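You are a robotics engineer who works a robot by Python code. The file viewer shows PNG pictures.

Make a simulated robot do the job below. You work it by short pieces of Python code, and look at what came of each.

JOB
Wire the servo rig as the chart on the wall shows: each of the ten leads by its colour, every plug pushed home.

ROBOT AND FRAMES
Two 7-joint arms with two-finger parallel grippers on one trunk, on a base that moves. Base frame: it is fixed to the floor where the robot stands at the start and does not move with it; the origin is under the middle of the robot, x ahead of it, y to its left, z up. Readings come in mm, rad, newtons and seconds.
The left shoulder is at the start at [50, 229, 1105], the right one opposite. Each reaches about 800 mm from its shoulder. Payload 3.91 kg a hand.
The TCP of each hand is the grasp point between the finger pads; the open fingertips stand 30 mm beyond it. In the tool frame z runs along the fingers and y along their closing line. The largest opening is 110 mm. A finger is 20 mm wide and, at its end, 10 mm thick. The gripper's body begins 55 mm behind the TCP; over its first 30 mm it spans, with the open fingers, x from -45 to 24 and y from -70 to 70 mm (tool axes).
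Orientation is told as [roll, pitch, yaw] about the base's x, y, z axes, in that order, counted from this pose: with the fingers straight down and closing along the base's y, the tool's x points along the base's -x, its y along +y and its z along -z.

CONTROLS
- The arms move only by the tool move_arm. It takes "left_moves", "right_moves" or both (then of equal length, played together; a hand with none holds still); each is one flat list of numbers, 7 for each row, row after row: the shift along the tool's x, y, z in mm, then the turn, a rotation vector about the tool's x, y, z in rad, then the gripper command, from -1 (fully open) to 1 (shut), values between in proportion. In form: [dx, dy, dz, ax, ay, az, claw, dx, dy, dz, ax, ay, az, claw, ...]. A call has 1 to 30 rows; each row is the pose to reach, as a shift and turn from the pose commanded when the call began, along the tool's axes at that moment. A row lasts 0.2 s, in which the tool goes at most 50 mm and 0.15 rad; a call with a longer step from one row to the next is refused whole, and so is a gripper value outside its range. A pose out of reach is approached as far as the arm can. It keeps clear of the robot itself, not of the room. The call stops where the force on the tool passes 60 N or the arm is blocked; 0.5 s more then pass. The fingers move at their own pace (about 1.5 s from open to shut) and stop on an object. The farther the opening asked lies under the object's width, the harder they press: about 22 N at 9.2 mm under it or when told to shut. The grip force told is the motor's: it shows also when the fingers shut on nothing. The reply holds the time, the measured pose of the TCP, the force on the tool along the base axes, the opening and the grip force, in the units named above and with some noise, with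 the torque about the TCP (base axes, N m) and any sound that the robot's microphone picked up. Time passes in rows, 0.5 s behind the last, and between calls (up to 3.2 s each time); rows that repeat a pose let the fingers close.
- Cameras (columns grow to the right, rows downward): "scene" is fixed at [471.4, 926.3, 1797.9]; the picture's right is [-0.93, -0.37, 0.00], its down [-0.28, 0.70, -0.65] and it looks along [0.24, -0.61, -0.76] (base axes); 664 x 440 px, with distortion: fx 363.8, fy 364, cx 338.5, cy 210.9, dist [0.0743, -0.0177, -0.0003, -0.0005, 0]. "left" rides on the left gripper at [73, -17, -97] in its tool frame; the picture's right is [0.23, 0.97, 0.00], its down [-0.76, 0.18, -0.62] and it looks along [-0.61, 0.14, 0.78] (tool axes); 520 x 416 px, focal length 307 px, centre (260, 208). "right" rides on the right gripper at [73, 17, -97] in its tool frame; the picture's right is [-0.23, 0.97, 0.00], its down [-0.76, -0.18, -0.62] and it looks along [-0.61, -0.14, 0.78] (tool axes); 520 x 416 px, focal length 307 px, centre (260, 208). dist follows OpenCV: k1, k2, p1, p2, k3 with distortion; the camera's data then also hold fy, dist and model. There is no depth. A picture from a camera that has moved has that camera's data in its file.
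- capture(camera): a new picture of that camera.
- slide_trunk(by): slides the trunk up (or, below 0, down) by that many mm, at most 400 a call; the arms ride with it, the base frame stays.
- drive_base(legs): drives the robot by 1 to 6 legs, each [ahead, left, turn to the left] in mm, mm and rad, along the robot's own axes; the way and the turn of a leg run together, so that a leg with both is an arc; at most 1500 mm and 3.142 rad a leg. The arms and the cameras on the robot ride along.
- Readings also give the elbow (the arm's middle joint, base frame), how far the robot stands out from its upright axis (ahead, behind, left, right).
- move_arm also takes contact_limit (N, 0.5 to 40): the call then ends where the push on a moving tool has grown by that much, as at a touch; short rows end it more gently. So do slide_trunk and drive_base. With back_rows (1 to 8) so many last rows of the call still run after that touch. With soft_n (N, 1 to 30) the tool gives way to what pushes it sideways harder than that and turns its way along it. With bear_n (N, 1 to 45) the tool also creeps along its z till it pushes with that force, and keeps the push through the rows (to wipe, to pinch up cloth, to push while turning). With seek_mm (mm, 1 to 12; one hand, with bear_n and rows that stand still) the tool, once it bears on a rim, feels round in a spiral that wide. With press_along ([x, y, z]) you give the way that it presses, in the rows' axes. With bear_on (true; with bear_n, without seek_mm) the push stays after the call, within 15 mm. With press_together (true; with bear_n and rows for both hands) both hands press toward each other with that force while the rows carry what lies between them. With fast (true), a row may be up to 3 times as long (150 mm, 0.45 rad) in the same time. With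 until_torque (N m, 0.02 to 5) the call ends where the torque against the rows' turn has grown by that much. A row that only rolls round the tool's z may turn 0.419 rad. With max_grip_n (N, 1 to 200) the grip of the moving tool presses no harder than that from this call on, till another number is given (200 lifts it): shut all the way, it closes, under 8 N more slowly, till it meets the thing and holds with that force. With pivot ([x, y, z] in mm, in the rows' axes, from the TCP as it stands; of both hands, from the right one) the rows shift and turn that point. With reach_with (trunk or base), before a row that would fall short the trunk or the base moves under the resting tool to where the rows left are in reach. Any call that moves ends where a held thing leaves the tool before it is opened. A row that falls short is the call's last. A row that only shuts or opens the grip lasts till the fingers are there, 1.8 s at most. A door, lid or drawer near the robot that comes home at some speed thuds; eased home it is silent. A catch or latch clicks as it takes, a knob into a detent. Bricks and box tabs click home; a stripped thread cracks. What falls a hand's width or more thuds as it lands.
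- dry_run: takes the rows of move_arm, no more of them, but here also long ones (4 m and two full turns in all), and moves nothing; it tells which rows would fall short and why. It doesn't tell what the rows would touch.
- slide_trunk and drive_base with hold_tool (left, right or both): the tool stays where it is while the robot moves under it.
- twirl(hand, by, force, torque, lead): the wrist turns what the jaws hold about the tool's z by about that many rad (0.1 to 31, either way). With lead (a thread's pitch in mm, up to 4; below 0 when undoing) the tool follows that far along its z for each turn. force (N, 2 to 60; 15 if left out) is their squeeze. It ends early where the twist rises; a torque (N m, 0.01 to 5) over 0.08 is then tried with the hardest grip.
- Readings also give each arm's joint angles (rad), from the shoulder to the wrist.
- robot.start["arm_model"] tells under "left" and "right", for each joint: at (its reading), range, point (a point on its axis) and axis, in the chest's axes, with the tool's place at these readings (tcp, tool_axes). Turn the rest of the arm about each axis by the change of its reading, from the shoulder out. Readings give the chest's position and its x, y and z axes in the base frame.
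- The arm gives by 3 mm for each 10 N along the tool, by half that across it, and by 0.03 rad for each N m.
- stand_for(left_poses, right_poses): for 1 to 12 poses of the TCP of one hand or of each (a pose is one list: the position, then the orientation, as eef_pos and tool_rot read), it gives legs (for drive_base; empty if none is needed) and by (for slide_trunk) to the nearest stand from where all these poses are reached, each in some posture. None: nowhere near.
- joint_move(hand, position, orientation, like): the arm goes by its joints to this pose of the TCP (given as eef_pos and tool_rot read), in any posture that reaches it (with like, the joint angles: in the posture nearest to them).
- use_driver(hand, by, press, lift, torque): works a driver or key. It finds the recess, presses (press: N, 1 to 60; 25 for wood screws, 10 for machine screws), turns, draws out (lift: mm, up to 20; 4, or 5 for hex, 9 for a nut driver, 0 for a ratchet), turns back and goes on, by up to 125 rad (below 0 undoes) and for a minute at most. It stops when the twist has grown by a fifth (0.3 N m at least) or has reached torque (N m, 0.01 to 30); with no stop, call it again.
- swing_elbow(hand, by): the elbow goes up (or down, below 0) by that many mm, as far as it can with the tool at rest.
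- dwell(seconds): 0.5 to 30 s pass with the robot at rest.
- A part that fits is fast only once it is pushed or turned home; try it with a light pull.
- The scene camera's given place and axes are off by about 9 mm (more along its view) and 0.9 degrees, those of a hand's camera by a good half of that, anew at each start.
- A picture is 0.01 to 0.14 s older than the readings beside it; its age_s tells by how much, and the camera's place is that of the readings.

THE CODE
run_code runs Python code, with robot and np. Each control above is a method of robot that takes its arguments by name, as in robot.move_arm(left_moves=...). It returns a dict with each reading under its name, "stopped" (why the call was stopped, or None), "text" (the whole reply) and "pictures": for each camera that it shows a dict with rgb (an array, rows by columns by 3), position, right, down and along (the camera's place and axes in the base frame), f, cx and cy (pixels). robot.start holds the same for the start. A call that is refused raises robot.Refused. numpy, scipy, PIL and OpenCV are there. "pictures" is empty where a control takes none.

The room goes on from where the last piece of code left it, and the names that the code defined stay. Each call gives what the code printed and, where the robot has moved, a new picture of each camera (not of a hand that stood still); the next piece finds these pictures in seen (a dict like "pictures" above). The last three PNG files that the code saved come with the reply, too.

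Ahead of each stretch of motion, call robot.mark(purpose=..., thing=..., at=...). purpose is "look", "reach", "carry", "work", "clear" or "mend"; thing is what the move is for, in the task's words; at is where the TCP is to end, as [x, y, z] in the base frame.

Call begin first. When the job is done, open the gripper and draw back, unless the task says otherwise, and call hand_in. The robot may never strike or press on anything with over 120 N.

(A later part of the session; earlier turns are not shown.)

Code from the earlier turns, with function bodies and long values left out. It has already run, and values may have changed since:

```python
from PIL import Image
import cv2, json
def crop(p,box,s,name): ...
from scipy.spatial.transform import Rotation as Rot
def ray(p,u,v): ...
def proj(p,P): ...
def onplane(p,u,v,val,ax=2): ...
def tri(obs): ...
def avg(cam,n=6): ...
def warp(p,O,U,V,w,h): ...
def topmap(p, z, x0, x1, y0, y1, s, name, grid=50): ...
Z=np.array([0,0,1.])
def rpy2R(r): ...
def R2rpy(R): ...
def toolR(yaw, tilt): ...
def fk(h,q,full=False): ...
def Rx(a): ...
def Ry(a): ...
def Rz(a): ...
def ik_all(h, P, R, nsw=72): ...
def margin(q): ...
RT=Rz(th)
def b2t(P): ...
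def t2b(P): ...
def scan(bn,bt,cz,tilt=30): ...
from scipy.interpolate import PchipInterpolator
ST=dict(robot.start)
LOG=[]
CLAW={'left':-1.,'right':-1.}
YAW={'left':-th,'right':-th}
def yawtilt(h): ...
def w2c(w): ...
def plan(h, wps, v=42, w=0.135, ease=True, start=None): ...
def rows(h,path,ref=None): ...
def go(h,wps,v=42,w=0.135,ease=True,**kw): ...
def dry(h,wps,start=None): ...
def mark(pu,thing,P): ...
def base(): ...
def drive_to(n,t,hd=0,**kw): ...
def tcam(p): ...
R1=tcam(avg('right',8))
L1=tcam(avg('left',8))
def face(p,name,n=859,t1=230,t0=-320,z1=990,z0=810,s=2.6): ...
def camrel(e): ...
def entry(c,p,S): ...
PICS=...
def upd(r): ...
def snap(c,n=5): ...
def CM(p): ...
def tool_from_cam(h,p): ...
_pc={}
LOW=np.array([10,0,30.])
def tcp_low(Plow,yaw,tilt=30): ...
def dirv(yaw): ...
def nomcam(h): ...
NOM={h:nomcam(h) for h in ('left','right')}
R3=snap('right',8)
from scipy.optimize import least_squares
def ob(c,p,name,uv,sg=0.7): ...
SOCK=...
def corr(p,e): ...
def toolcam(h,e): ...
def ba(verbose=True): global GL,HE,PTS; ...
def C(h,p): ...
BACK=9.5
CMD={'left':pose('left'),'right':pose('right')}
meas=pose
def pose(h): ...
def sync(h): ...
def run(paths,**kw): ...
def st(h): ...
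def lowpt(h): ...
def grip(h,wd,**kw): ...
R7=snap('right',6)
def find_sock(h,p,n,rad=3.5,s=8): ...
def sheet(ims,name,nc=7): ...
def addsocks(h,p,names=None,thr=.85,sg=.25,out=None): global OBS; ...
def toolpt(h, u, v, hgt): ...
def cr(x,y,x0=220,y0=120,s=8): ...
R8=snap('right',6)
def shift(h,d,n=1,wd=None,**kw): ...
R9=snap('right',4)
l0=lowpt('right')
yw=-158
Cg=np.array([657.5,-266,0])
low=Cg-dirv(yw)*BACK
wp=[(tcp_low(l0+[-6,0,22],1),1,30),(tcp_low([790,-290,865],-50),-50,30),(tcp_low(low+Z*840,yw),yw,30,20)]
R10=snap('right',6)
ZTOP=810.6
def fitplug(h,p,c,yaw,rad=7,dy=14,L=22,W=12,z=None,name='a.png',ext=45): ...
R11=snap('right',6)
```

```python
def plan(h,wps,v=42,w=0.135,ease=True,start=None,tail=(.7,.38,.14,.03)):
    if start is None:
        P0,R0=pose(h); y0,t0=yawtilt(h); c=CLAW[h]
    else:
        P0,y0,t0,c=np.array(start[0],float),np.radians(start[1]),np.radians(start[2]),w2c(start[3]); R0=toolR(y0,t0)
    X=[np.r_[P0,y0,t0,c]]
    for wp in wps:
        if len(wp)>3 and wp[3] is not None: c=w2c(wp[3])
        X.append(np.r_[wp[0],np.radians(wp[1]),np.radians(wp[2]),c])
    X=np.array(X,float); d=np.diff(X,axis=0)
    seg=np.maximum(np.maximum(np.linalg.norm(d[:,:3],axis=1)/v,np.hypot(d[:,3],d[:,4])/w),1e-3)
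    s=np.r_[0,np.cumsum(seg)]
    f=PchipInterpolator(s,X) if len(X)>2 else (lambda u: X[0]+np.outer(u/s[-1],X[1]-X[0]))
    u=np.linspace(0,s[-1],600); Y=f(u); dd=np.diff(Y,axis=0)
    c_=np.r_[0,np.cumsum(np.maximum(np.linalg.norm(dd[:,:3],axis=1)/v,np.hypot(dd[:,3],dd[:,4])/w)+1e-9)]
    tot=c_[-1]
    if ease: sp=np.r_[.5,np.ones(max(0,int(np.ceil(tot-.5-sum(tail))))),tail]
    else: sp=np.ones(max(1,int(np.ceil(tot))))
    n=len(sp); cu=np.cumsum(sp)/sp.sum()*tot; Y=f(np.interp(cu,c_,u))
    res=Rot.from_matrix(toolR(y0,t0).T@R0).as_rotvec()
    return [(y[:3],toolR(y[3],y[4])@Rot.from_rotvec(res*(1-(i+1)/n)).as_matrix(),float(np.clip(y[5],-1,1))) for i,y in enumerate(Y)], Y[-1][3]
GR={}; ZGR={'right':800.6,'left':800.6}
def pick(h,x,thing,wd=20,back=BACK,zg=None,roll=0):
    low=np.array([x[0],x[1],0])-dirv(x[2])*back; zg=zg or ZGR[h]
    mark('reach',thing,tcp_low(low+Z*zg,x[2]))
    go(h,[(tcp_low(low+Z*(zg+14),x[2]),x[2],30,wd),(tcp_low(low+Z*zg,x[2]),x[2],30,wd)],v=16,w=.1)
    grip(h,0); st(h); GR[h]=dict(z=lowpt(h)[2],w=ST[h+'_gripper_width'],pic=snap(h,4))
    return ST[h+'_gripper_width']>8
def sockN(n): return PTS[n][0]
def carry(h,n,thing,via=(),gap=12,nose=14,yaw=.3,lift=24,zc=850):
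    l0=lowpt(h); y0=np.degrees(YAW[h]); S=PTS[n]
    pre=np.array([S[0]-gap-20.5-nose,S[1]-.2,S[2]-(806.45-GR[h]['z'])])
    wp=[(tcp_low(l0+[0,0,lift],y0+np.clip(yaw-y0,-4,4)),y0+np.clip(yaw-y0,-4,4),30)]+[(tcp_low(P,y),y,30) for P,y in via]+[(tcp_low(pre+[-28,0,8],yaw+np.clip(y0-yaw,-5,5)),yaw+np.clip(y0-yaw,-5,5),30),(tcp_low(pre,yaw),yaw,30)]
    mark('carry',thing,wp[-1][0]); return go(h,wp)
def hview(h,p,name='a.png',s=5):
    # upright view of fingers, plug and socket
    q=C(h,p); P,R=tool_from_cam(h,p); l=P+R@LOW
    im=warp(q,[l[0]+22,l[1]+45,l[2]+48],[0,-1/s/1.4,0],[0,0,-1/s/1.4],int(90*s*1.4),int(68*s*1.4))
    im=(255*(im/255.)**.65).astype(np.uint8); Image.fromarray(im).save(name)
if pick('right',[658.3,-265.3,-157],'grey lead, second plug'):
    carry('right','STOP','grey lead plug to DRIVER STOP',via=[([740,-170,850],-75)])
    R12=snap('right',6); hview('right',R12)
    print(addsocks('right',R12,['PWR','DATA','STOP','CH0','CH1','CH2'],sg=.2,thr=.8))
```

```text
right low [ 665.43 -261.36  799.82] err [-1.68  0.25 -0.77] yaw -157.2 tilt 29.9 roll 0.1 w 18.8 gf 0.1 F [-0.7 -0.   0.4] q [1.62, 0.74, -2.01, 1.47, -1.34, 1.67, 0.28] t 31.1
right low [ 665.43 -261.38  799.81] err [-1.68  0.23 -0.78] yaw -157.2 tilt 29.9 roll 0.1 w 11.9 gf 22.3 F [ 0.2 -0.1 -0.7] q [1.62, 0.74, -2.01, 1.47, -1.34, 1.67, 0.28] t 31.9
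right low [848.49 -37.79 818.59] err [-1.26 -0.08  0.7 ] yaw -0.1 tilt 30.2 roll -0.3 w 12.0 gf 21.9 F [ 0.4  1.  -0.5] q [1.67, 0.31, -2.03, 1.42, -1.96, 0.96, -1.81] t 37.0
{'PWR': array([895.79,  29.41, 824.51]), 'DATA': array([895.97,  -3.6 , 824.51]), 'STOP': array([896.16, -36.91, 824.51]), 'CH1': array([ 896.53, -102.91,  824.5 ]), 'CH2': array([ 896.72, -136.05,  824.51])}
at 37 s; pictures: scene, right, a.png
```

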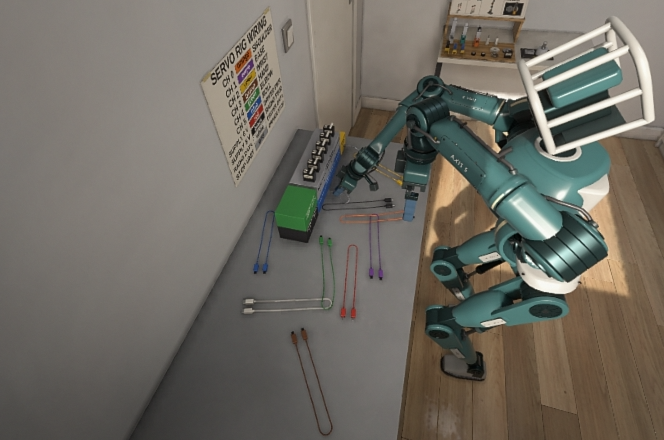

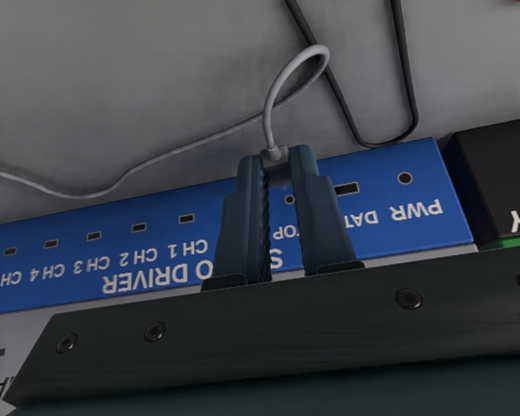

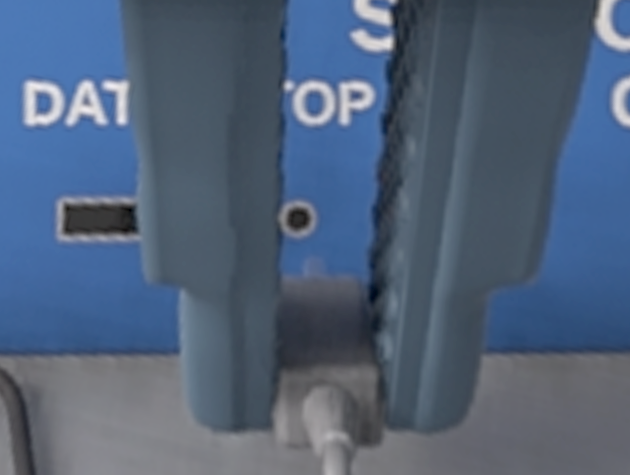

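```python
def inhand(h,p,L=22,W=12,name='b.png'):
    P,R=tool_from_cam(h,p); l=P+R@LOW; hg=ZTOP-GR[h]['z']
    q=toolcam(h,HE[h]); Rl=toolR(0,np.radians(30)); q=dict(q,rgb=p['rgb']); q['position']=Rl@(q['position']-LOW)
    for k in ('right','down','along'): q[k]=Rl@q[k]
    s=8; im=warp(q,[45,14,hg],[0,-1/s,0],[-1/s,0,0],28*s,70*s); g=np.log(im.astype(np.float32)+20)
    pr=cv2.GaussianBlur(g[:,int(10.5*s):int(17.5*s)].mean(1)[:,None,:],(0,0),2)[:,0]; d=np.linalg.norm(pr[8:]-pr[:-8],axis=1); n=45-(np.arange(len(d))+4)/s
    f=lambda x: np.interp(x,n[::-1],d[::-1]); cs=np.arange(3,17,.1); sc_=np.sqrt(f(cs+L/2))+np.sqrt(f(cs-L/2)); c=cs[sc_.argmax()]
    vis=(255*(im/255.)**.6).astype(np.uint8)
    for x in (c+L/2,c-L/2):
        for y in (6,0,-6): cv2.drawMarker(vis,(int((14-y)*s),int((45-x)*s)),(255,0,255),0,9,1)
    if name: Image.fromarray(vis).save(name)
    return c,vis
c7,v7=inhand('right',R7); c12,v12=inhand('right',R12); cg,vg=inhand('right',GR['right']['pic']); print(c7,c12,cg)
Image.fromarray(np.hstack([v7,v12,vg])).save('b.png')
s=ba()
for n in SOCK: print(n,PTS[n],end='; ')
```

```text
5.3000000000000025 6.600000000000003 3.0
left [ 0.2   2.96  4.43 -0.82 -8.89 -4.68] +- [0.29 0.42 0.5  1.2  1.18 1.58]
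right [-7.85 -0.76 -2.97  4.1  -4.7   1.48] +- [0.16 0.27 0.21 0.43 0.51 0.49]
scene [ -1.88  -1.04   3.25   0.5  -21.18   5.53] +- [5.35 4.82 3.5  3.81 4.17 3.36]
g [806.67 896.16  -5.74 889.29 824.4    9.43  29.76   1.26] +- [0.58 0.38 1.04 0.3  0.28 0.14 0.48 0.17] rms 0.5865247102265537
RPWR [895.25 157.02 889.27]; RDATA [895.6   97.03 889.27]; BASE [896.03  21.87 889.3 ]; SHOULDER [896.32 -28.28 889.28]; ELBOW [896.6  -78.38 889.3 ]; WRIST [ 896.89 -128.29  889.29]; ROLL [ 897.18 -178.35  889.29]; HAND [ 897.47 -228.3   889.29]; V5 [895.25 156.84 824.39]; V6 [895.6   97.07 824.38]; PWR [895.99  29.51 824.4 ]; DATA [896.18  -3.57 824.4 ]; STOP [896.37 -36.93 824.4 ]; CH0 [896.56 -70.08 824.39]; CH1 [ 896.75 -103.05  824.38]; CH2 [ 896.94 -136.23  824.38]; CH3 [ 897.13 -169.2   824.41]; CH4 [ 897.31 -202.03  824.45]; CH5 [ 897.5  -235.01  824.43]; OUT [ 897.91 -305.69  824.33];
at 37 s; pictures: b.png
```

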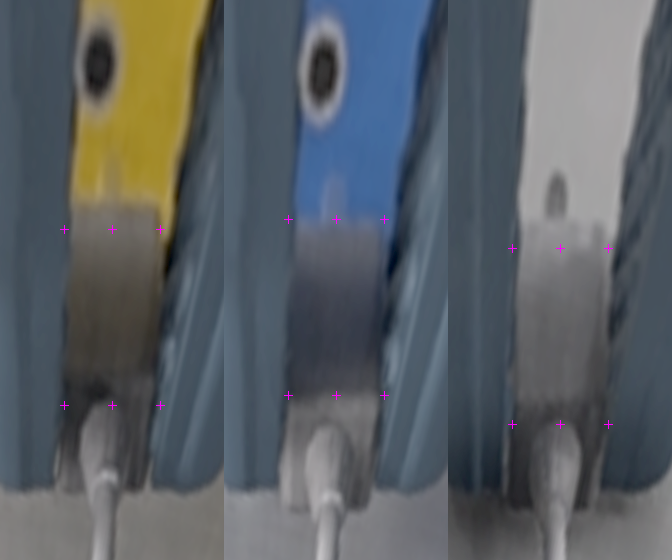

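```python
def blend(h,k=.5):
    P,R=meas(h); Pc,Rc=CMD[h]; CMD[h]=(Pc+k*(P-Pc),Rc@Rot.from_rotvec(k*Rot.from_matrix(Rc.T@R).as_rotvec()).as_matrix())
OFF={'right':np.array([0,.55,.2]),'left':np.zeros(3)}
def insert(h,n,thing,front=20.,nose=14,yaw=.35,over=4,lim=11,d=(0,0)):
    S=PTS[n]+OFF[h]; blend(h)
    home=np.array([S[0]-2.2-front,S[1]-front*np.sin(np.radians(yaw))+d[0],S[2]-(806.45-GR[h]['z'])+d[1]])
    a=home-dirv(.35)*(nose+3); b=home+dirv(.35)*over
    mark('work',thing,tcp_low(home,yaw))
    p1,_=plan(h,[(tcp_low(a,yaw),yaw,30)],v=4,ease=False)
    p2,_=plan(h,[(tcp_low(b,yaw),yaw,30)],v=2.6,ease=False,start=(tcp_low(a,yaw),yaw,30,0))
    r=run({h:p1+p2+[p2[-1]]},contact_limit=lim); st(h); print('home expected',home,'got',lowpt(h)-home); return r
r=insert('right','STOP','grey lead plug into DRIVER STOP',front=18)
R13=snap('right',4); hview('right',R13)
```

```text
STOPPED stopped in row 13 (right hand): the force on the tool changed by as much as was asked; the commanded pose now lies on the row's line, as far along as the tool got
   >> ['heard: snap', "stopped in row 13 (right hand): the force on the tool changed by as much as was asked; the commanded pose now lies on the row's line, as far along as the tool got"]
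right low [877.4  -37.01 819.  ] err [0. 0. 0.] yaw 0.3 tilt 29.7 roll -0.0 w 11.9 gf 21.7 F [-4.8 -1.2  2.5] q [1.64, 0.26, -2.0, 1.26, -1.89, 0.94, -1.95] t 40.4
home expected [876.17 -36.49 817.97] got [ 1.23 -0.52  1.03]
at 40 s; pictures: scene, right, a.png
```

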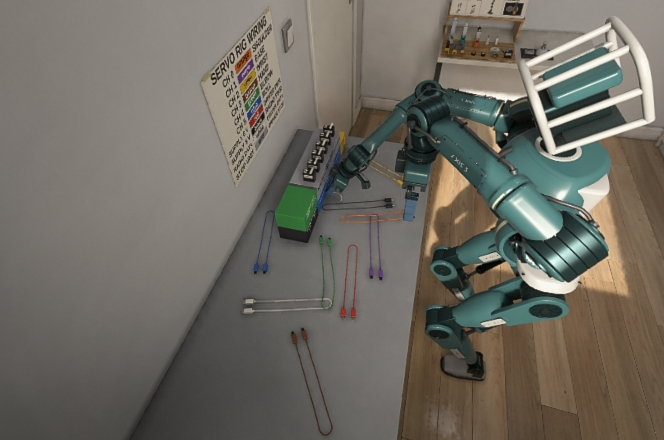

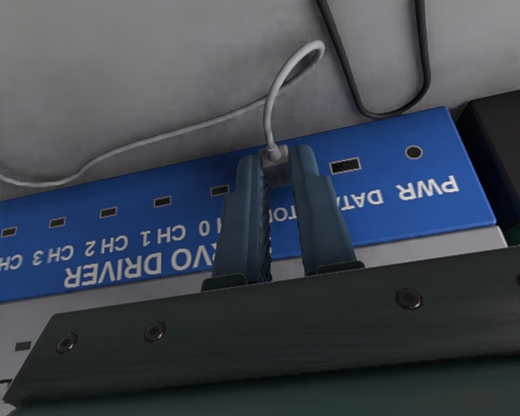

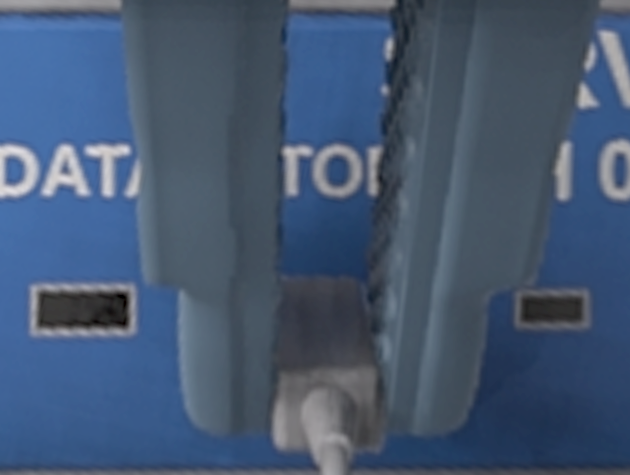

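```python
def FN(h): return (RT.T@np.array(ST[h+'_ft_force']))
f0=FN('right')[0]; print(lowpt('right'),f0)
r=shift('right',[-2.4,0,0],4,contact_limit=float(-f0+1.5))
```

```text
[877.4  -37.01 819.  ] -4.793519420801829
right low [876.04 -35.91 818.11] err [ 0.87  1.04 -0.92] yaw 0.3 tilt 30.0 roll 0.1 w 11.9 gf 22.0 F [ 2.8 -0.1  2.8] q [1.64, 0.27, -2.01, 1.27, -1.9, 0.94, -1.94] t 41.5
at 42 s; pictures: scene
```

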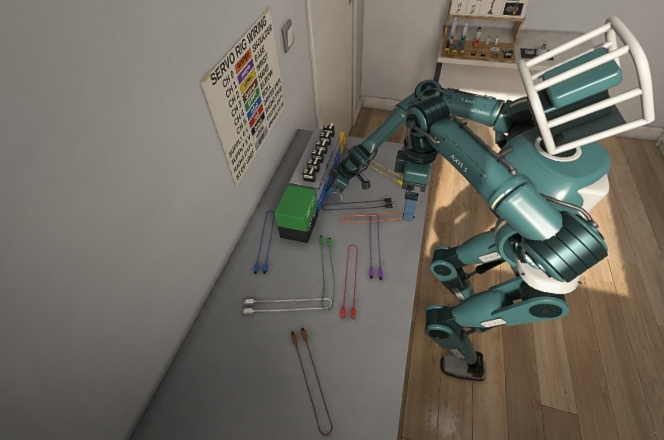

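```python
P,R=CMD['right']
r=run({'right':[(P+[2,0,0],R,1.),(P+[3.6,0,0],R,1.),(P+[3.6,0,0],R,1.)]}); st('right')
mark('clear','grey lead plug',P)
r=run({'right':[(P+[1,0,0],R,w2c(19))]}); st('right')
R14=snap('right',4); hview('right',R14)
```

```text
right low [876.09 -36.76 818.71] err [-2.53  0.23 -0.29] yaw 0.4 tilt 29.8 roll -0.0 w 11.9 gf 22.7 F [-4.4 -1.2  3.4] q [1.64, 0.26, -2.0, 1.26, -1.89, 0.94, -1.95] t 42.2
right low [876.04 -36.46 817.92] err [ 0.01  0.56 -1.08] yaw 0.4 tilt 29.8 roll -0.1 w 19.1 gf 0.0 F [0.1 0.7 0.6] q [1.63, 0.26, -2.0, 1.26, -1.89, 0.94, -1.95] t 42.9
at 43 s; pictures: scene, right, a.png
```

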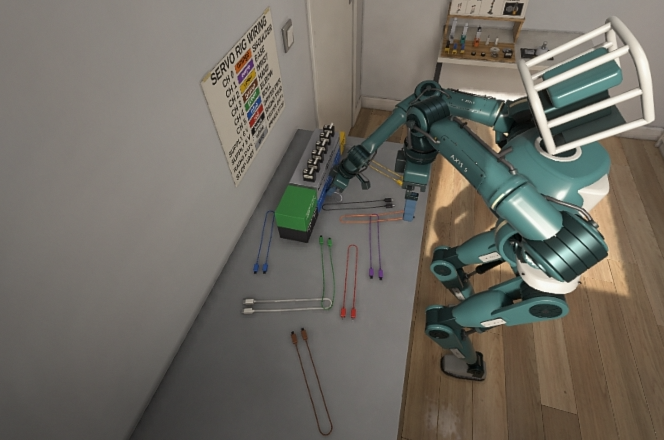

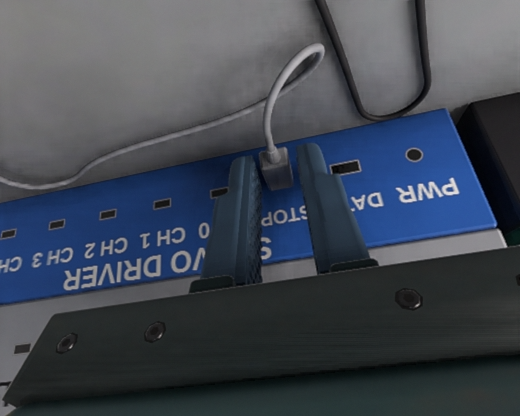

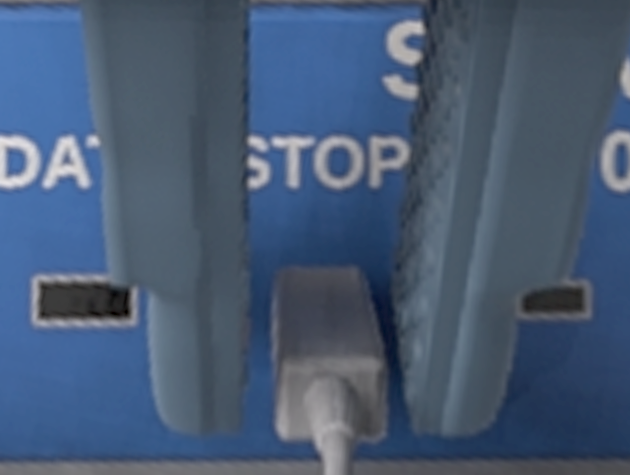

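```python
for nm,p in (('R12',R12),('R13',R13),('R14',R14)):
    P,R=tool_from_cam('right',p)
    print(nm,P+R@LOW,[ (find_sock('right',p,n)[0]-PTS[n])[1:].round(2).tolist() for n in ('PWR','CH1','CH2','CH3')])
for l in LOG[-7:]:
    Pf,Rf=fk('right',np.array(l['right_joint angles'])); ca=np.array(l['chest axes']).T
    Pe=RT.T@np.array(l['right_eef_pos']); Re=RT.T@rpy2R(l['right_tool_rot'])
    print(l['time_s'],'fk(chest)',Pf+Rf@LOW,'chest',RT.T@np.array(l['chest position']),'eef',Pe+Re@LOW,'F',RT.T@np.array(l['right_ft_force']))
```

```text
R12 [848.49 -37.79 818.59] [[0.0, 0.0], [0.0, 0.0], [0.0, 0.0], [0.0, 0.0]]
R13 [877.4  -37.01 819.  ] [[-1.0, 0.12], [0.25, -0.12], [0.62, -0.12], [0.88, -0.12]]
R14 [876.04 -36.46 817.92] [[-0.12, -0.38], [0.0, -0.5], [0.0, -0.5], [0.12, -0.5]]
31.1 fk(chest) [ 422.93 -300.43 -305.82] chest [ 242.84   39.75 1105.6 ] eef [ 665.1  -261.03  799.91] F [-0.71 -0.01  0.4 ]
31.9 fk(chest) [ 423.36 -300.82 -305.8 ] chest [ 242.84   39.75 1105.6 ] eef [ 665.1  -261.03  799.91] F [ 0.19 -0.12 -0.7 ]
37.0 fk(chest) [ 607.34  -78.42 -291.45] chest [ 242.33   40.43 1110.4 ] eef [848.73 -36.92 818.22] F [ 0.43  0.95 -0.5 ]
40.4 fk(chest) [ 634.85  -76.85 -291.32] chest [ 241.8    40.29 1110.4 ] eef [876.01 -35.63 818.08] F [-4.79 -1.19  2.5 ]
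41.5 fk(chest) [ 634.92  -77.12 -290.67] chest [ 242.31   40.33 1110.4 ] eef [876.1  -35.56 817.92] F [ 2.82 -0.06  2.8 ]
42.2 fk(chest) [ 635.01  -76.57 -291.23] chest [ 240.92   39.7  1109.7 ] eef [876.01 -35.69 818.08] F [-4.4  -1.24  3.4 ]
42.9 fk(chest) [ 634.49  -75.58 -291.75] chest [ 241.12   39.68 1109.6 ] eef [875.76 -35.25 818.58] F [0.09 0.69 0.6 ]
at 43 s; pictures: none, as the robot has not moved
```

```python
for l in LOG[3:14]:
    Pf,Rf=fk('right',np.array(l['right_joint angles']))
    print(l['time_s'],'fk',Pf+Rf@LOW,'chest',RT.T@np.array(l['chest position']),'F',RT.T@np.array(l['right_ft_force']))
def refine(h,p,names=None,thr=.88,verbose=True):
    # shift and turn of the stated camera pose that fits the sockets seen
    f={n:find_sock(h,p,n) for n in (names or SOCK) if n not in USED}; f={n:v for n,v in f.items() if v and v[1]>thr}
    if not f: print('no sockets'); return p
    Q=np.array([PTS[n] for n in f]); uv=np.array([v[2] for v in f.values()])
    def res(e): return np.r_[((proj(C(h,corr(p,e)),Q)-uv)/.2).ravel(),e[:3]/.7,e[3:]/1.2]
    s=least_squares(res,np.zeros(6),loss='soft_l1'); q=corr(p,s.x)
    if verbose: print('refine',list(f),'d',q['position']-p['position'],'rms %.2f'%np.sqrt(np.mean(s.fun[:-6]**2)))
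    return q
USED=set()
for nm,p,ns in (('R7',R7,['OUT','CH4','CH5']),('R8',R8,['CH4','CH5']),('R9',R9,['CH4','CH5']),('R12',R12,None),('R13',R13,None),('R14',R14,None)):
    q=refine('right',p,ns); P,R=tool_from_cam('right',q); print(nm,P+R@LOW)
```

```text
11.3 fk [ 433.1  -330.05 -297.77] chest [ 241.12   39.68 1104.9 ] F [0.25 0.37 1.1 ]
13.1 fk [ 434.29 -331.97 -307.18] chest [ 241.89   40.99 1106.8 ] F [-0.48  0.16 -0.5 ]
13.8 fk [ 434.29 -331.97 -307.18] chest [ 241.89   40.99 1106.5 ] F [-0.21 -0.07 -0.5 ]
14.3 fk [ 433.84 -331.55 -307.26] chest [ 241.89   40.99 1106.5 ] F [0.67 0.52 0.1 ]
14.6 fk [ 434.29 -331.97 -307.18] chest [ 241.89   40.99 1106.5 ] F [-1.21 -0.75 -0.2 ]
19.5 fk [ 608.57 -346.2  -287.82] chest [ 241.38   40.15 1106.7 ] F [ 0.35 -0.45 -1.1 ]
22.5 fk [ 633.6  -345.76 -287.02] chest [ 241.01   40.4  1106.7 ] F [-5.14  1.58  1.8 ]
22.9 fk [ 634.31 -345.64 -287.81] chest [ 240.2   40.4 1105.3] F [-7.3   0.44  0.4 ]
23.7 fk [ 631.74 -346.15 -286.87] chest [ 242.     40.27 1104.8 ] F [ 6.13  0.62 -0.9 ]
24.1 fk [ 632.78 -344.26 -287.22] chest [ 242.46   39.9  1105.2 ] F [-1.25 -0.34  1.2 ]
24.7 fk [ 633.85 -346.02 -286.77] chest [ 242.94   39.74 1105.2 ] F [ 0.2  -0.03  0.1 ]
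refine ['CH4', 'CH5'] d [0. 0. 0.] rms 0.00
R7 [ 850.78 -306.92  817.56]
refine ['CH4', 'CH5'] d [-0.12 -0.37  0.77] rms 0.40
R8 [ 875.45 -305.28  818.79]
refine ['CH4', 'CH5'] d [ 0.01 -0.34 -0.23] rms 0.03
R9 [ 874.58 -305.7   818.82]
refine ['PWR', 'DATA', 'STOP', 'CH1', 'CH2', 'CH3', 'CH4', 'CH5'] d [ 0.02 -0.11 -0.01] rms 0.22
R12 [848.52 -37.83 818.58]
refine ['ROLL', 'PWR', 'DATA', 'CH0', 'CH1', 'CH2', 'CH3'] d [-1.31  0.3   0.75] rms 1.04
R13 [876.04 -36.62 819.67]
refine ['ROLL', 'PWR', 'DATA', 'CH0', 'CH1', 'CH2', 'CH3'] d [-0.06 -0.07  0.57] rms 1.06
R14 [875.93 -36.43 818.41]
at 43 s; pictures: none, as the robot has not moved
```

```python
OFF['right']=np.array([0,.1,.7]); USED|={'OUT','STOP'}
print('edge',onplane(C('right',R1),*proj(R1,[533,-360,830])[0],802),onplane(C('left',L1),*proj(L1,[515,500,830])[0],802))
def bestm(h,br,P,yaw,bn,bt,cz=1105,hd=0,q7sign=None):
    Rb=Rz(np.radians(hd)); s=ik_all(h,Rb.T@(tcp_low(P,yaw)-[bn,bt,cz]),Rb.T@toolR(np.radians(yaw),np.radians(30)),36)
    s=[x for x in s if np.sign(x[0][5])==br and (q7sign is None or x[0][6]*q7sign>-1.2)]
    if not s: return '   --      '
    b=max(s,key=lambda x:margin(x[0])); return '%.2f(%4.1f) '%(margin(b[0]),b[0][6])
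tg=dict(red2=([689,389,801],99),red1=([717,394,801],99),purple=([638,241,801],101),green=([820,183,801],-72),white=([988,436,801],15),brown=([800,499,801],-55),blue=([996,309,801],103),dragged=([820,290,801],100),
 V6=([874,97,819],0),PWR=([874,29,819],0),DATA=([874,-4,819],0),CH1=([874,-103,819],0),CH3=([874,-169,819],0),CH5=([874,-235,819],0),HAND=([874,-228,884],0))
stands=[(241,40),(300,40),(300,-40),(300,-120),(300,140)]
for h,br in (('left',-1),('left',1),('right',-1),('right',1)):
    print(h,br,stands)
    for k,(P,y) in tg.items(): print('  %-8s'%k,''.join(bestm(h,br,P,y,*s) for s in stands))
SCn=tcam(avg('scene',6)); topmap(C('scene',SCn),807,500,1100,-380,750,1.1,'a.png')
```

```text
edge [ 530.1  -392.13  802.  ] [521.88 508.66 802.  ]
left -1 [(241, 40), (300, 40), (300, -40), (300, -120), (300, 140)]
  red2     0.35( 2.7) 0.25( 2.7) 0.41( 2.6) 0.44( 2.3) 0.03( 3.0) 
  red1     0.42( 2.6) 0.29( 2.7) 0.42( 2.5) 0.45( 2.2) 0.12( 2.9) 
  purple      --         --         --      0.16( 2.8) 0.11(-2.9) 
  green    0.99(-0.7) 0.90(-0.5) 0.95(-0.8) 0.93(-1.0) 0.95(-0.3) 
  white       --      0.85( 0.4) 0.58(-0.0)    --      0.95( 0.9) 
  brown    0.83(-1.2) 0.90(-1.1) 0.74(-1.4)    --      0.94(-0.8) 
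  blue        --         --         --         --         --      
  dragged  0.42( 2.4) 0.36( 2.6) 0.41( 2.5) 0.43( 2.4) 0.29( 2.7) 
  V6       0.67( 1.1) 0.76( 1.4) 0.84( 1.2) 0.81( 1.0) 0.47( 1.3) 
  PWR      0.47( 1.1) 0.58( 1.3) 0.75( 1.4) 0.84( 1.2) 0.24( 1.3) 
  DATA     0.36( 1.1) 0.47( 1.3) 0.71( 1.3) 0.81( 1.2) 0.11( 1.2) 
  CH1         --      0.12( 1.2) 0.41( 1.3) 0.66( 1.3)    --      
  CH3         --         --      0.17( 1.3) 0.46( 1.3)    --      
  CH5         --         --         --      0.23( 1.3)    --      
  HAND        --         --         --      0.27( 1.3)    --      
left 1 [(241, 40), (300, 40), (300, -40), (300, -120), (300, 140)]
  red2     0.43(-0.5) 0.38(-0.3) 0.41(-0.6) 0.44(-0.9) 0.40(-0.1) 
  red1     0.44(-0.6) 0.40(-0.4) 0.42(-0.6) 0.45(-0.9) 0.41(-0.2) 
  purple   0.37(-0.0) 0.37( 0.1) 0.31(-0.0) 0.28(-0.3) 0.41( 0.2) 
  green    0.64( 2.4) 0.50( 2.5) 0.66( 2.3) 0.89( 2.1) 0.40( 2.6) 
  white       --      0.48(-2.5) 0.44( 2.6)    --      0.75(-2.2) 
  brown    0.86( 1.9) 0.90( 2.0) 0.81( 1.7)    --      0.65( 2.4) 
  blue        --         --         --         --         --      
  dragged  0.42(-0.7) 0.42(-0.5) 0.41(-0.6) 0.43(-0.8) 0.40(-0.4) 
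  V6       0.67(-2.0) 0.73(-1.8) 0.68(-1.9) 0.75(-2.0) 0.47(-1.9) 
  PWR      0.47(-2.0) 0.58(-1.8) 0.73(-1.8) 0.69(-1.9) 0.24(-1.8) 
  DATA     0.36(-2.1) 0.47(-1.9) 0.70(-1.8) 0.69(-1.8) 0.11(-1.9) 
  CH1         --      0.12(-1.9) 0.41(-1.9) 0.65(-1.8)    --      
  CH3         --         --      0.17(-1.9) 0.46(-1.9)    --      
  CH5         --         --         --      0.23(-1.9)    --      
  HAND        --         --         --      0.27(-1.9)    --      
right -1 [(241, 40), (300, 40), (300, -40), (300, -120), (300, 140)]
  red2        --         --         --         --      0.18(-0.4) 
  red1        --         --         --         --      0.14(-0.5) 
  purple   0.34(-0.4) 0.37(-0.2) 0.10(-0.3)    --      0.66(-0.2) 
  green       --         --         --         --      0.08( 2.3) 
  white       --         --         --         --         --      
  brown       --         --         --         --         --      
  blue        --         --         --         --         --      
  dragged     --         --         --         --      0.31(-0.9) 
  V6       0.31( 1.1) 0.43( 1.3) 0.14( 1.3)    --      0.72( 1.4) 
  PWR      0.54( 1.1) 0.64( 1.3) 0.39( 1.3) 0.09( 1.2) 0.80( 1.3) 
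  DATA     0.64( 1.1) 0.73( 1.4) 0.50( 1.3) 0.22( 1.3) 0.85( 1.2) 
  CH1      0.87( 1.0) 0.85( 1.2) 0.76( 1.4) 0.56( 1.3) 0.81( 1.0) 
  CH3      0.92( 0.9) 0.81( 1.0) 0.83( 1.2) 0.74( 1.4) 0.85( 0.8) 
  CH5      0.95( 0.8) 0.82( 0.9) 0.82( 1.1) 0.81( 1.2) 0.93( 0.6) 
  HAND     0.90( 0.8) 0.78( 0.9) 0.78( 1.1) 0.72( 1.2) 0.87( 0.6) 
right 1 [(241, 40), (300, 40), (300, -40), (300, -120), (300, 140)]
  red2        --         --         --         --      0.18( 2.8) 
  red1        --         --         --         --      0.14( 2.6) 
  purple   0.32( 2.7) 0.25( 2.7) 0.10( 2.9)    --      0.36( 2.6) 
  green       --         --         --         --      0.08(-0.8) 
  white       --         --         --         --         --      
  brown       --         --         --         --         --      
  blue        --         --         --         --         --      
  dragged     --         --         --         --      0.31( 2.2) 
  V6       0.31(-2.0) 0.43(-1.9) 0.14(-1.9)    --      0.72(-1.8) 
  PWR      0.54(-2.0) 0.63(-1.8) 0.39(-1.9) 0.09(-1.9) 0.70(-1.8) 
  DATA     0.64(-2.0) 0.72(-1.8) 0.50(-1.9) 0.22(-1.9) 0.69(-1.9) 
  CH1      0.78(-2.1) 0.69(-1.9) 0.73(-1.8) 0.56(-1.8) 0.72(-2.1) 
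  CH3      0.80(-2.2) 0.74(-2.0) 0.68(-1.9) 0.73(-1.8) 0.70(-2.3) 
  CH5      0.68(-2.3) 0.75(-2.2) 0.73(-2.0) 0.69(-1.8) 0.51(-2.5) 
  HAND     0.65(-2.3) 0.75(-2.2) 0.78(-2.0) 0.72(-1.9) 0.49(-2.5)
at 43 s; pictures: a.png
```

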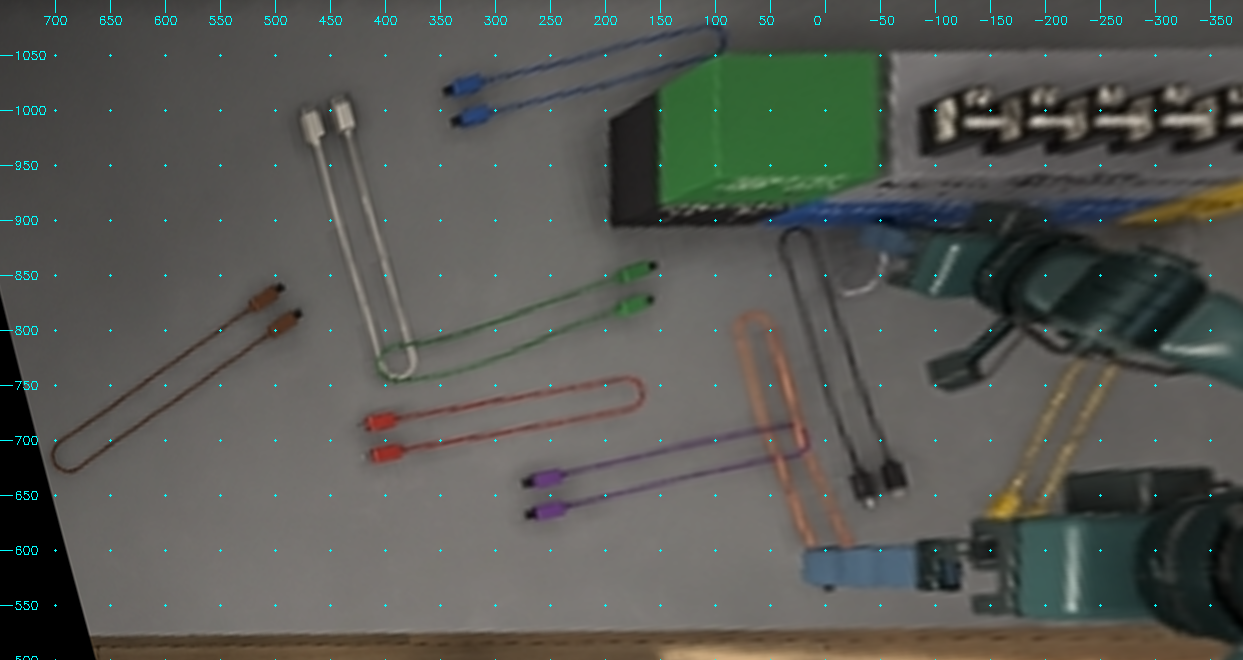

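```python
def hover(h,x,thing,via=(),zh=838,wd=20,up=22,name='a.png',fit=True,**kw):
    l0=CMD[h][0]+CMD[h][1]@LOW; y0=np.degrees(YAW[h]); low=np.array([x[0],x[1],0])-dirv(x[2])*BACK
    wp=([(tcp_low(l0+[-7,0,up],y0),y0,30)] if up else [])+[(tcp_low(v[0],v[1],*v[2:]),v[1],v[2] if len(v)>2 else 30) for v in via]+[(tcp_low(low+Z*zh,x[2]),x[2],30,wd)]
    mark('reach',thing,wp[-1][0]); r=go(h,wp)
    if r['stopped']: return None
    blend(h,.3); p=snap(h,5); GR[h+'_hov']=p
    return fitplug(h,p,x[:2],x[2],name=name,**kw) if fit else p
P,R=tool_from_cam('right',refine('right',R14)); CMD['right']=(P,R)
xo=hover('right',[591.4,-28,-162],'orange lead plug',via=[([770,-35,865],-55)])
```

```text
refine ['ROLL', 'PWR', 'DATA', 'CH0', 'CH1', 'CH2', 'CH3'] d [-0.06 -0.07  0.57] rms 1.06
right low [600.59 -24.58 839.61] err [0.33 0.35 1.58] yaw -162.0 tilt 30.2 roll -0.3 w 19.1 gf 0.0 F [-0.1  0.3  0.1] q [1.66, 0.29, -1.92, 1.59, -1.06, 1.57, 0.89] t 48.1
plug [ 591.7   -26.3  -159.73] score 3.04
at 48 s; pictures: scene, right, a.png
```

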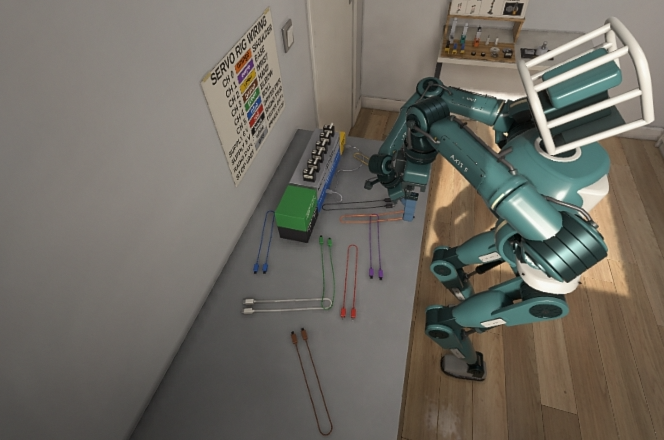

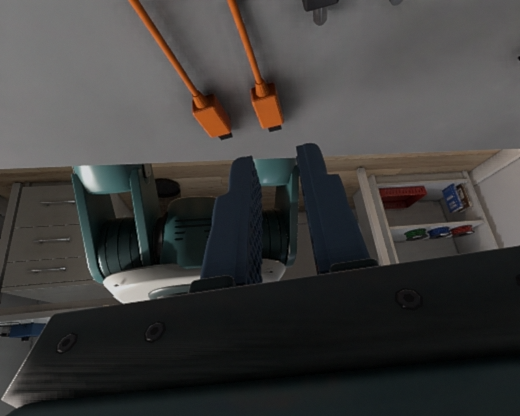

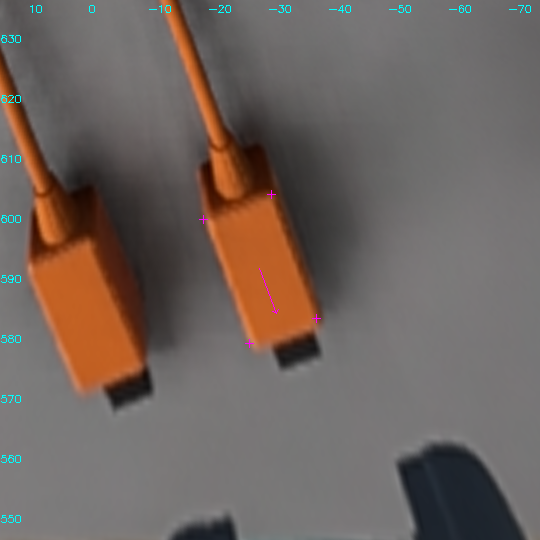

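```python
def cmdcam(h,p):
    P,R=CMD[h]; t,M=NOM[h]; q=dict(p); q['position']=P+R@t; q['right'],q['down'],q['along']=(R@M).T; return q
def hover(h,x,thing,via=(),zh=838,wd=20,up=22,name='a.png',fit=True,**kw):
    l0=CMD[h][0]+CMD[h][1]@LOW; y0=np.degrees(YAW[h]); low=np.array([x[0],x[1],0])-dirv(x[2])*BACK
    wp=([(tcp_low(l0+[-7,0,up],y0),y0,30)] if up else [])+[(tcp_low(v[0],v[1],*v[2:]),v[1],v[2] if len(v)>2 else 30) for v in via]+[(tcp_low(low+Z*zh,x[2]),x[2],30,wd)]
    mark('reach',thing,wp[-1][0]); r=go(h,wp)
    if r['stopped']: return None
    blend(h,.3); p=cmdcam(h,snap(h,5)); GR[h+'_hov']=p
    return fitplug(h,p,x[:2],x[2],name=name,**kw) if fit else p
def pick(h,x,thing,wd=20,back=BACK,zg=799.8):
    low=np.array([x[0],x[1],0])-dirv(x[2])*back
    mark('reach',thing,tcp_low(low+Z*zg,x[2]))
    go(h,[(tcp_low(low+Z*(zg+14),x[2]),x[2],30,wd),(tcp_low(low+Z*zg,x[2]),x[2],30,wd)],v=16,w=.1)
    fz=FN(h)[2]; grip(h,0); st(h); fz=(fz+FN(h)[2])/2
    zz=800.2 if fz>1.2 else max(800.3,.5*(zg+lowpt(h)[2])); GR[h]=dict(z=zz,w=ST[h+'_gripper_width'],pic=snap(h,4)); print('grasp z',zz)
    return ST[h+'_gripper_width']>8
def carry(h,n,thing,via=(),gap=11,nose=9,yaw=.35,lift=24,pre2=(-28,0,8)):
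    l0=CMD[h][0]+CMD[h][1]@LOW; y0=np.degrees(YAW[h]); S=PTS[n]+OFF[h]
    pre=np.array([S[0]-gap-20.5-nose,S[1]-.2,S[2]-(806.45-GR[h]['z'])])
    y1=y0+np.clip(yaw-y0,-4,4); y2=yaw+np.clip(y0-yaw,-5,5)
    wp=([(tcp_low(l0+[0,0,lift],y1),y1,30)] if lift else [])+[(tcp_low(P,y),y,30) for P,y in via]+[(tcp_low(pre+pre2,y2),y2,30),(tcp_low(pre,yaw),yaw,30)]
    mark('carry',thing,wp[-1][0]); r=go(h,wp)
    p=snap(h,6); q=refine(h,p); GR[h+'_pre']=q; GR[h+'_preraw']=p
    P,R=tool_from_cam(h,q); print('true low',P+R@LOW,'cmd',CMD[h][0]+CMD[h][1]@LOW); pview(h,q); return r
def pview(h,q,name='a.png'):
    # left: plug from above in the hand's frame, marks at the nominal corners; right: upright view of the rig's face
    c=toolcam(h,HE[h]); Rl=toolR(0,np.radians(30)); c=dict(c,rgb=q['rgb']); c['position']=Rl@(c['position']-LOW)
    for k in ('right','down','along'): c[k]=Rl@c[k]
    s=7; hg=ZTOP-GR[h]['z']; a=warp(c,[43,14,hg],[0,-1/s,0],[-1/s,0,0],28*s,60*s); a=(255*(a/255.)**.6).astype(np.uint8)
    for x in (20.5,-1.5):
        for y in (6,-6): cv2.drawMarker(a,(int((14-y)*s),int((43-x)*s)),(255,0,255),0,9,1)
    for x in range(-10,41,5): cv2.putText(a,str(x),(0,int((43-x)*s)+4),0,.35,(0,255,255),1)
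    P,R=tool_from_cam(h,q); l=P+R@LOW
    b=warp(C(h,q),[896.5,l[1]+55,l[2]+42],[0,-1/5,0],[0,0,-1/5],550,60*s); b=(255*(b/255.)**.7).astype(np.uint8)
    Image.fromarray(np.hstack([a,b])).save(name)
xo=fitplug('right',cmdcam('right',PICS[-1]['p']),xo[:2],xo[2],name=None)
if pick('right',xo,'orange lead plug'):
    carry('right','CH0','orange lead plug to CH 0',via=[([720,-70,850],-80)])
```

```text
plug [ 593.1   -26.4  -159.75] score 3.07
right low [603.21 -22.48 799.73] err [ 1.33  0.49 -0.09] yaw -160.0 tilt 30.1 roll -0.3 w 19.1 gf 0.1 F [-0.3 -0.9  1.4] q [1.59, 0.25, -1.96, 1.53, -1.12, 1.53, 0.83] t 49.5
right low [603.24 -22.54 799.8 ] err [ 1.35  0.45 -0.01] yaw -160.0 tilt 30.1 roll -0.3 w 11.9 gf 22.0 F [-1.3 -0.  -0.4] q [1.59, 0.25, -1.96, 1.53, -1.12, 1.53, 0.83] t 50.0
grasp z 800.3
right low [856.25 -69.45 819.71] err [0.25 0.7  0.78] yaw 0.2 tilt 29.9 roll 0.1 w 11.8 gf 21.9 F [1.3 0.3 0.1] q [1.7, 0.37, -2.09, 1.43, -1.92, 0.89, -1.86] t 55.4
refine ['PWR', 'DATA', 'CH2', 'CH3', 'CH4', 'CH5'] d [-1.21 -0.63 -0.27] rms 0.50
true low [855.02 -70.13 819.42] cmd [856.06 -70.18 818.94]
at 55 s; pictures: scene, right, a.png
```

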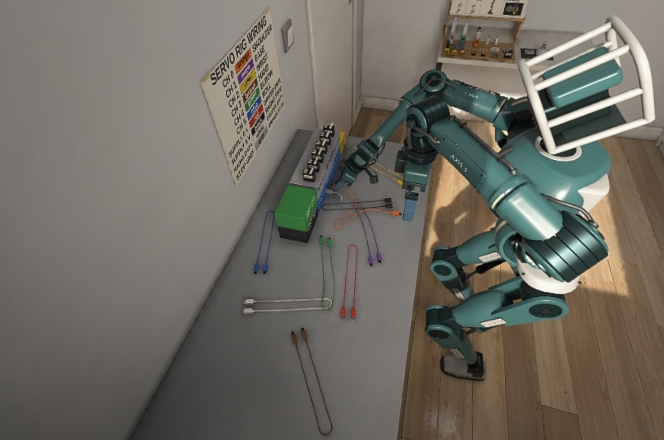

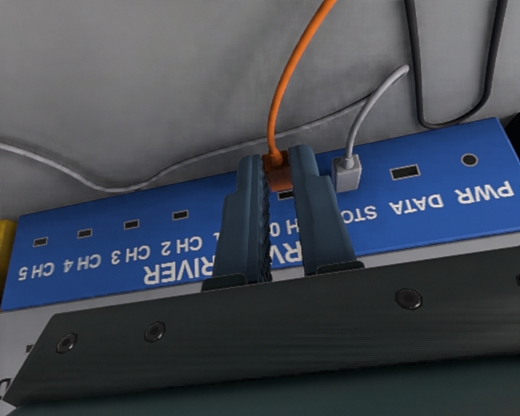

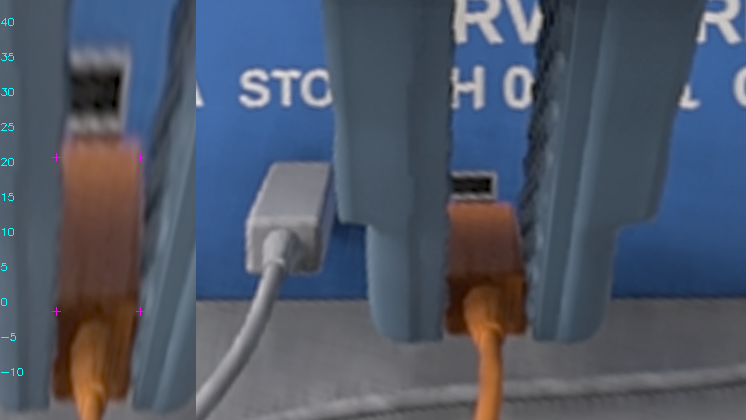

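```python
def insert(h,n,thing,front=20.5,nose=9,yaw=.35,over=4,lim=11,d=(0,0),k=.7):
    S=PTS[n]+OFF[h]
    if k:
        P,R=tool_from_cam(h,GR[h+'_pre']); Pc,Rc=CMD[h]; CMD[h]=(Pc+k*(P-Pc),Rc@Rot.from_rotvec(.5*Rot.from_matrix(Rc.T@R).as_rotvec()).as_matrix())
    home=np.array([S[0]-2.2-front,S[1]-front*np.sin(np.radians(yaw))+d[0],S[2]-(806.45-GR[h]['z'])+d[1]]); GR[h]['home']=home
    a=home-dirv(.35)*(nose+3); b=home+dirv(.35)*over
    mark('work',thing,tcp_low(home,yaw))
    p1,_=plan(h,[(tcp_low(a,yaw),yaw,30)],v=4,ease=False)
    p2,_=plan(h,[(tcp_low(b,yaw),yaw,30)],v=2.6,ease=False,start=(tcp_low(a,yaw),yaw,30,0))
    r=run({h:p1+p2+[p2[-1]]},contact_limit=lim); st(h)
    q=refine(h,snap(h,5),[m for m in SOCK if m!=n]); P,R=tool_from_cam(h,q); GR[h+'_in']=q
    print('home expected',home,'true-home',P+R@LOW-home); pview(h,q); return 'snap' in r['text']
ok=insert('right','CH0','orange lead plug into CH 0',front=23)
```

```text
>> ['heard: snap']
right low [872.09 -69.14 818.96] err [-3.13  0.87  0.05] yaw 0.3 tilt 29.7 roll 0.2 w 11.8 gf 22.0 F [-6.9  0.5  2.7] q [1.68, 0.34, -2.08, 1.33, -1.87, 0.88, -1.95] t 57.4
refine ['PWR', 'DATA', 'CH1', 'CH2', 'CH3', 'CH4', 'CH5'] d [-0.12 -0.71  0.72] rms 0.56
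home expected [871.36 -70.12 818.94] true-home [0.63 0.28 0.77]
at 57 s; pictures: scene, right, a.png
```

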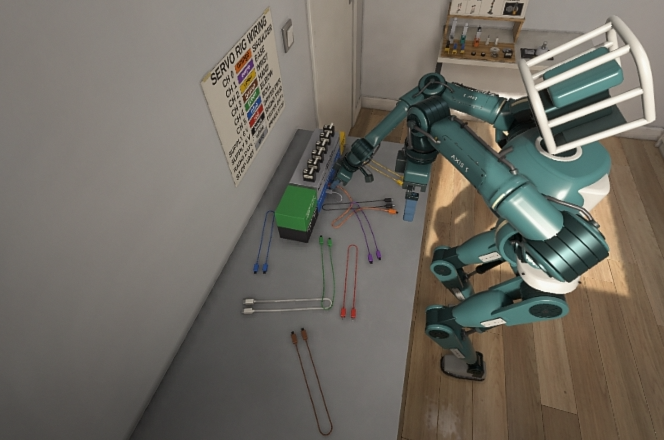

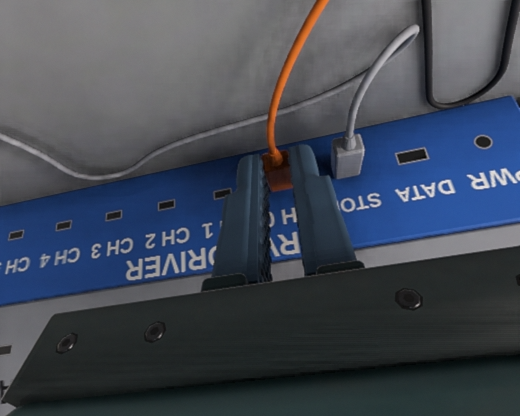

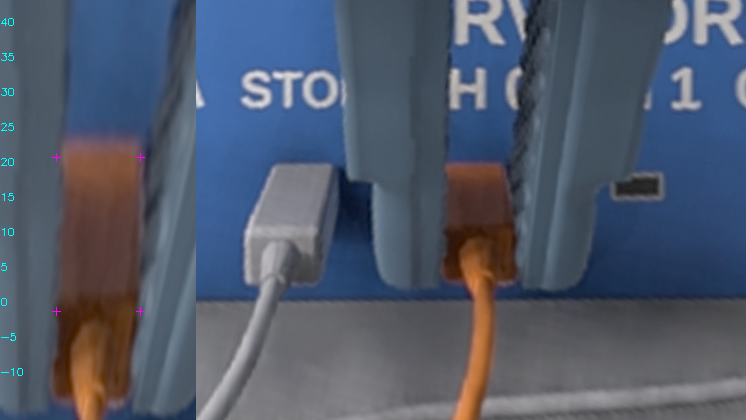

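```python
OFF['right']=np.array([0,.15,1.2])
def tug(h,n,thing,wd=19,F=2.5):
    f0=FN(h)[0]; P,R=CMD[h]; d=(max(0,-f0)+F)/2.7; q0=np.array(ST[h+'_joint angles'])
    mark('work',thing+': light pull',P)
    path=[(P-dirv(.35)*d*u,R,1.) for u in (.5,.85,1,1)]
    r=run({h:path}); f=FN(h)[0]; print('pull %.1f N'%f, 'moved',(fk(h,np.array(ST[h+'_joint angles']))[0]-fk(h,q0)[0]).round(1))
    return f
def release(h,n,thing,wd=19):
    P,R=CMD[h]; mark('clear',thing,P); run({h:[(P+dirv(.35)*1.0,R,w2c(wd))]}); st(h); USED.add(n)
    p=snap(h,4); q=refine(h,p); Pm,Rm=tool_from_cam(h,q); Pc,Rc=CMD[h]; CMD[h]=(Pc+.6*(Pm-Pc),Rc@Rot.from_rotvec(.4*Rot.from_matrix(Rc.T@Rm).as_rotvec()).as_matrix()); GR[n]=(h,q)
def smap(name='b.png',x0=520,x1=1080,y0=-380,y1=720,s=1.1,n=6):
    global SCn
    SCn=C('scene',tcam(avg('scene',n))); topmap(SCn,807,x0,x1,y0,y1,s,name)
f=tug('right','CH0','orange lead plug')
if f>1: release('right','CH0','orange lead plug')
smap(x0=520,x1=920,y0=-300,y1=450,s=1.8)
```

```text
pull 1.2 N moved [-1.1  0.4  0.4]
right low [872.23 -69.86 819.41] err [-0.76  0.17  0.45] yaw 0.4 tilt 30.2 roll 0.1 w 18.7 gf 0.1 F [ 0.3  0.5 -0.1] q [1.68, 0.35, -2.08, 1.34, -1.89, 0.88, -1.93] t 59.2
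refine ['PWR', 'DATA', 'CH2', 'CH3', 'CH4', 'CH5'] d [ 0.49 -0.63 -0.59] rms 0.64
at 59 s; pictures: scene, right, b.png
```

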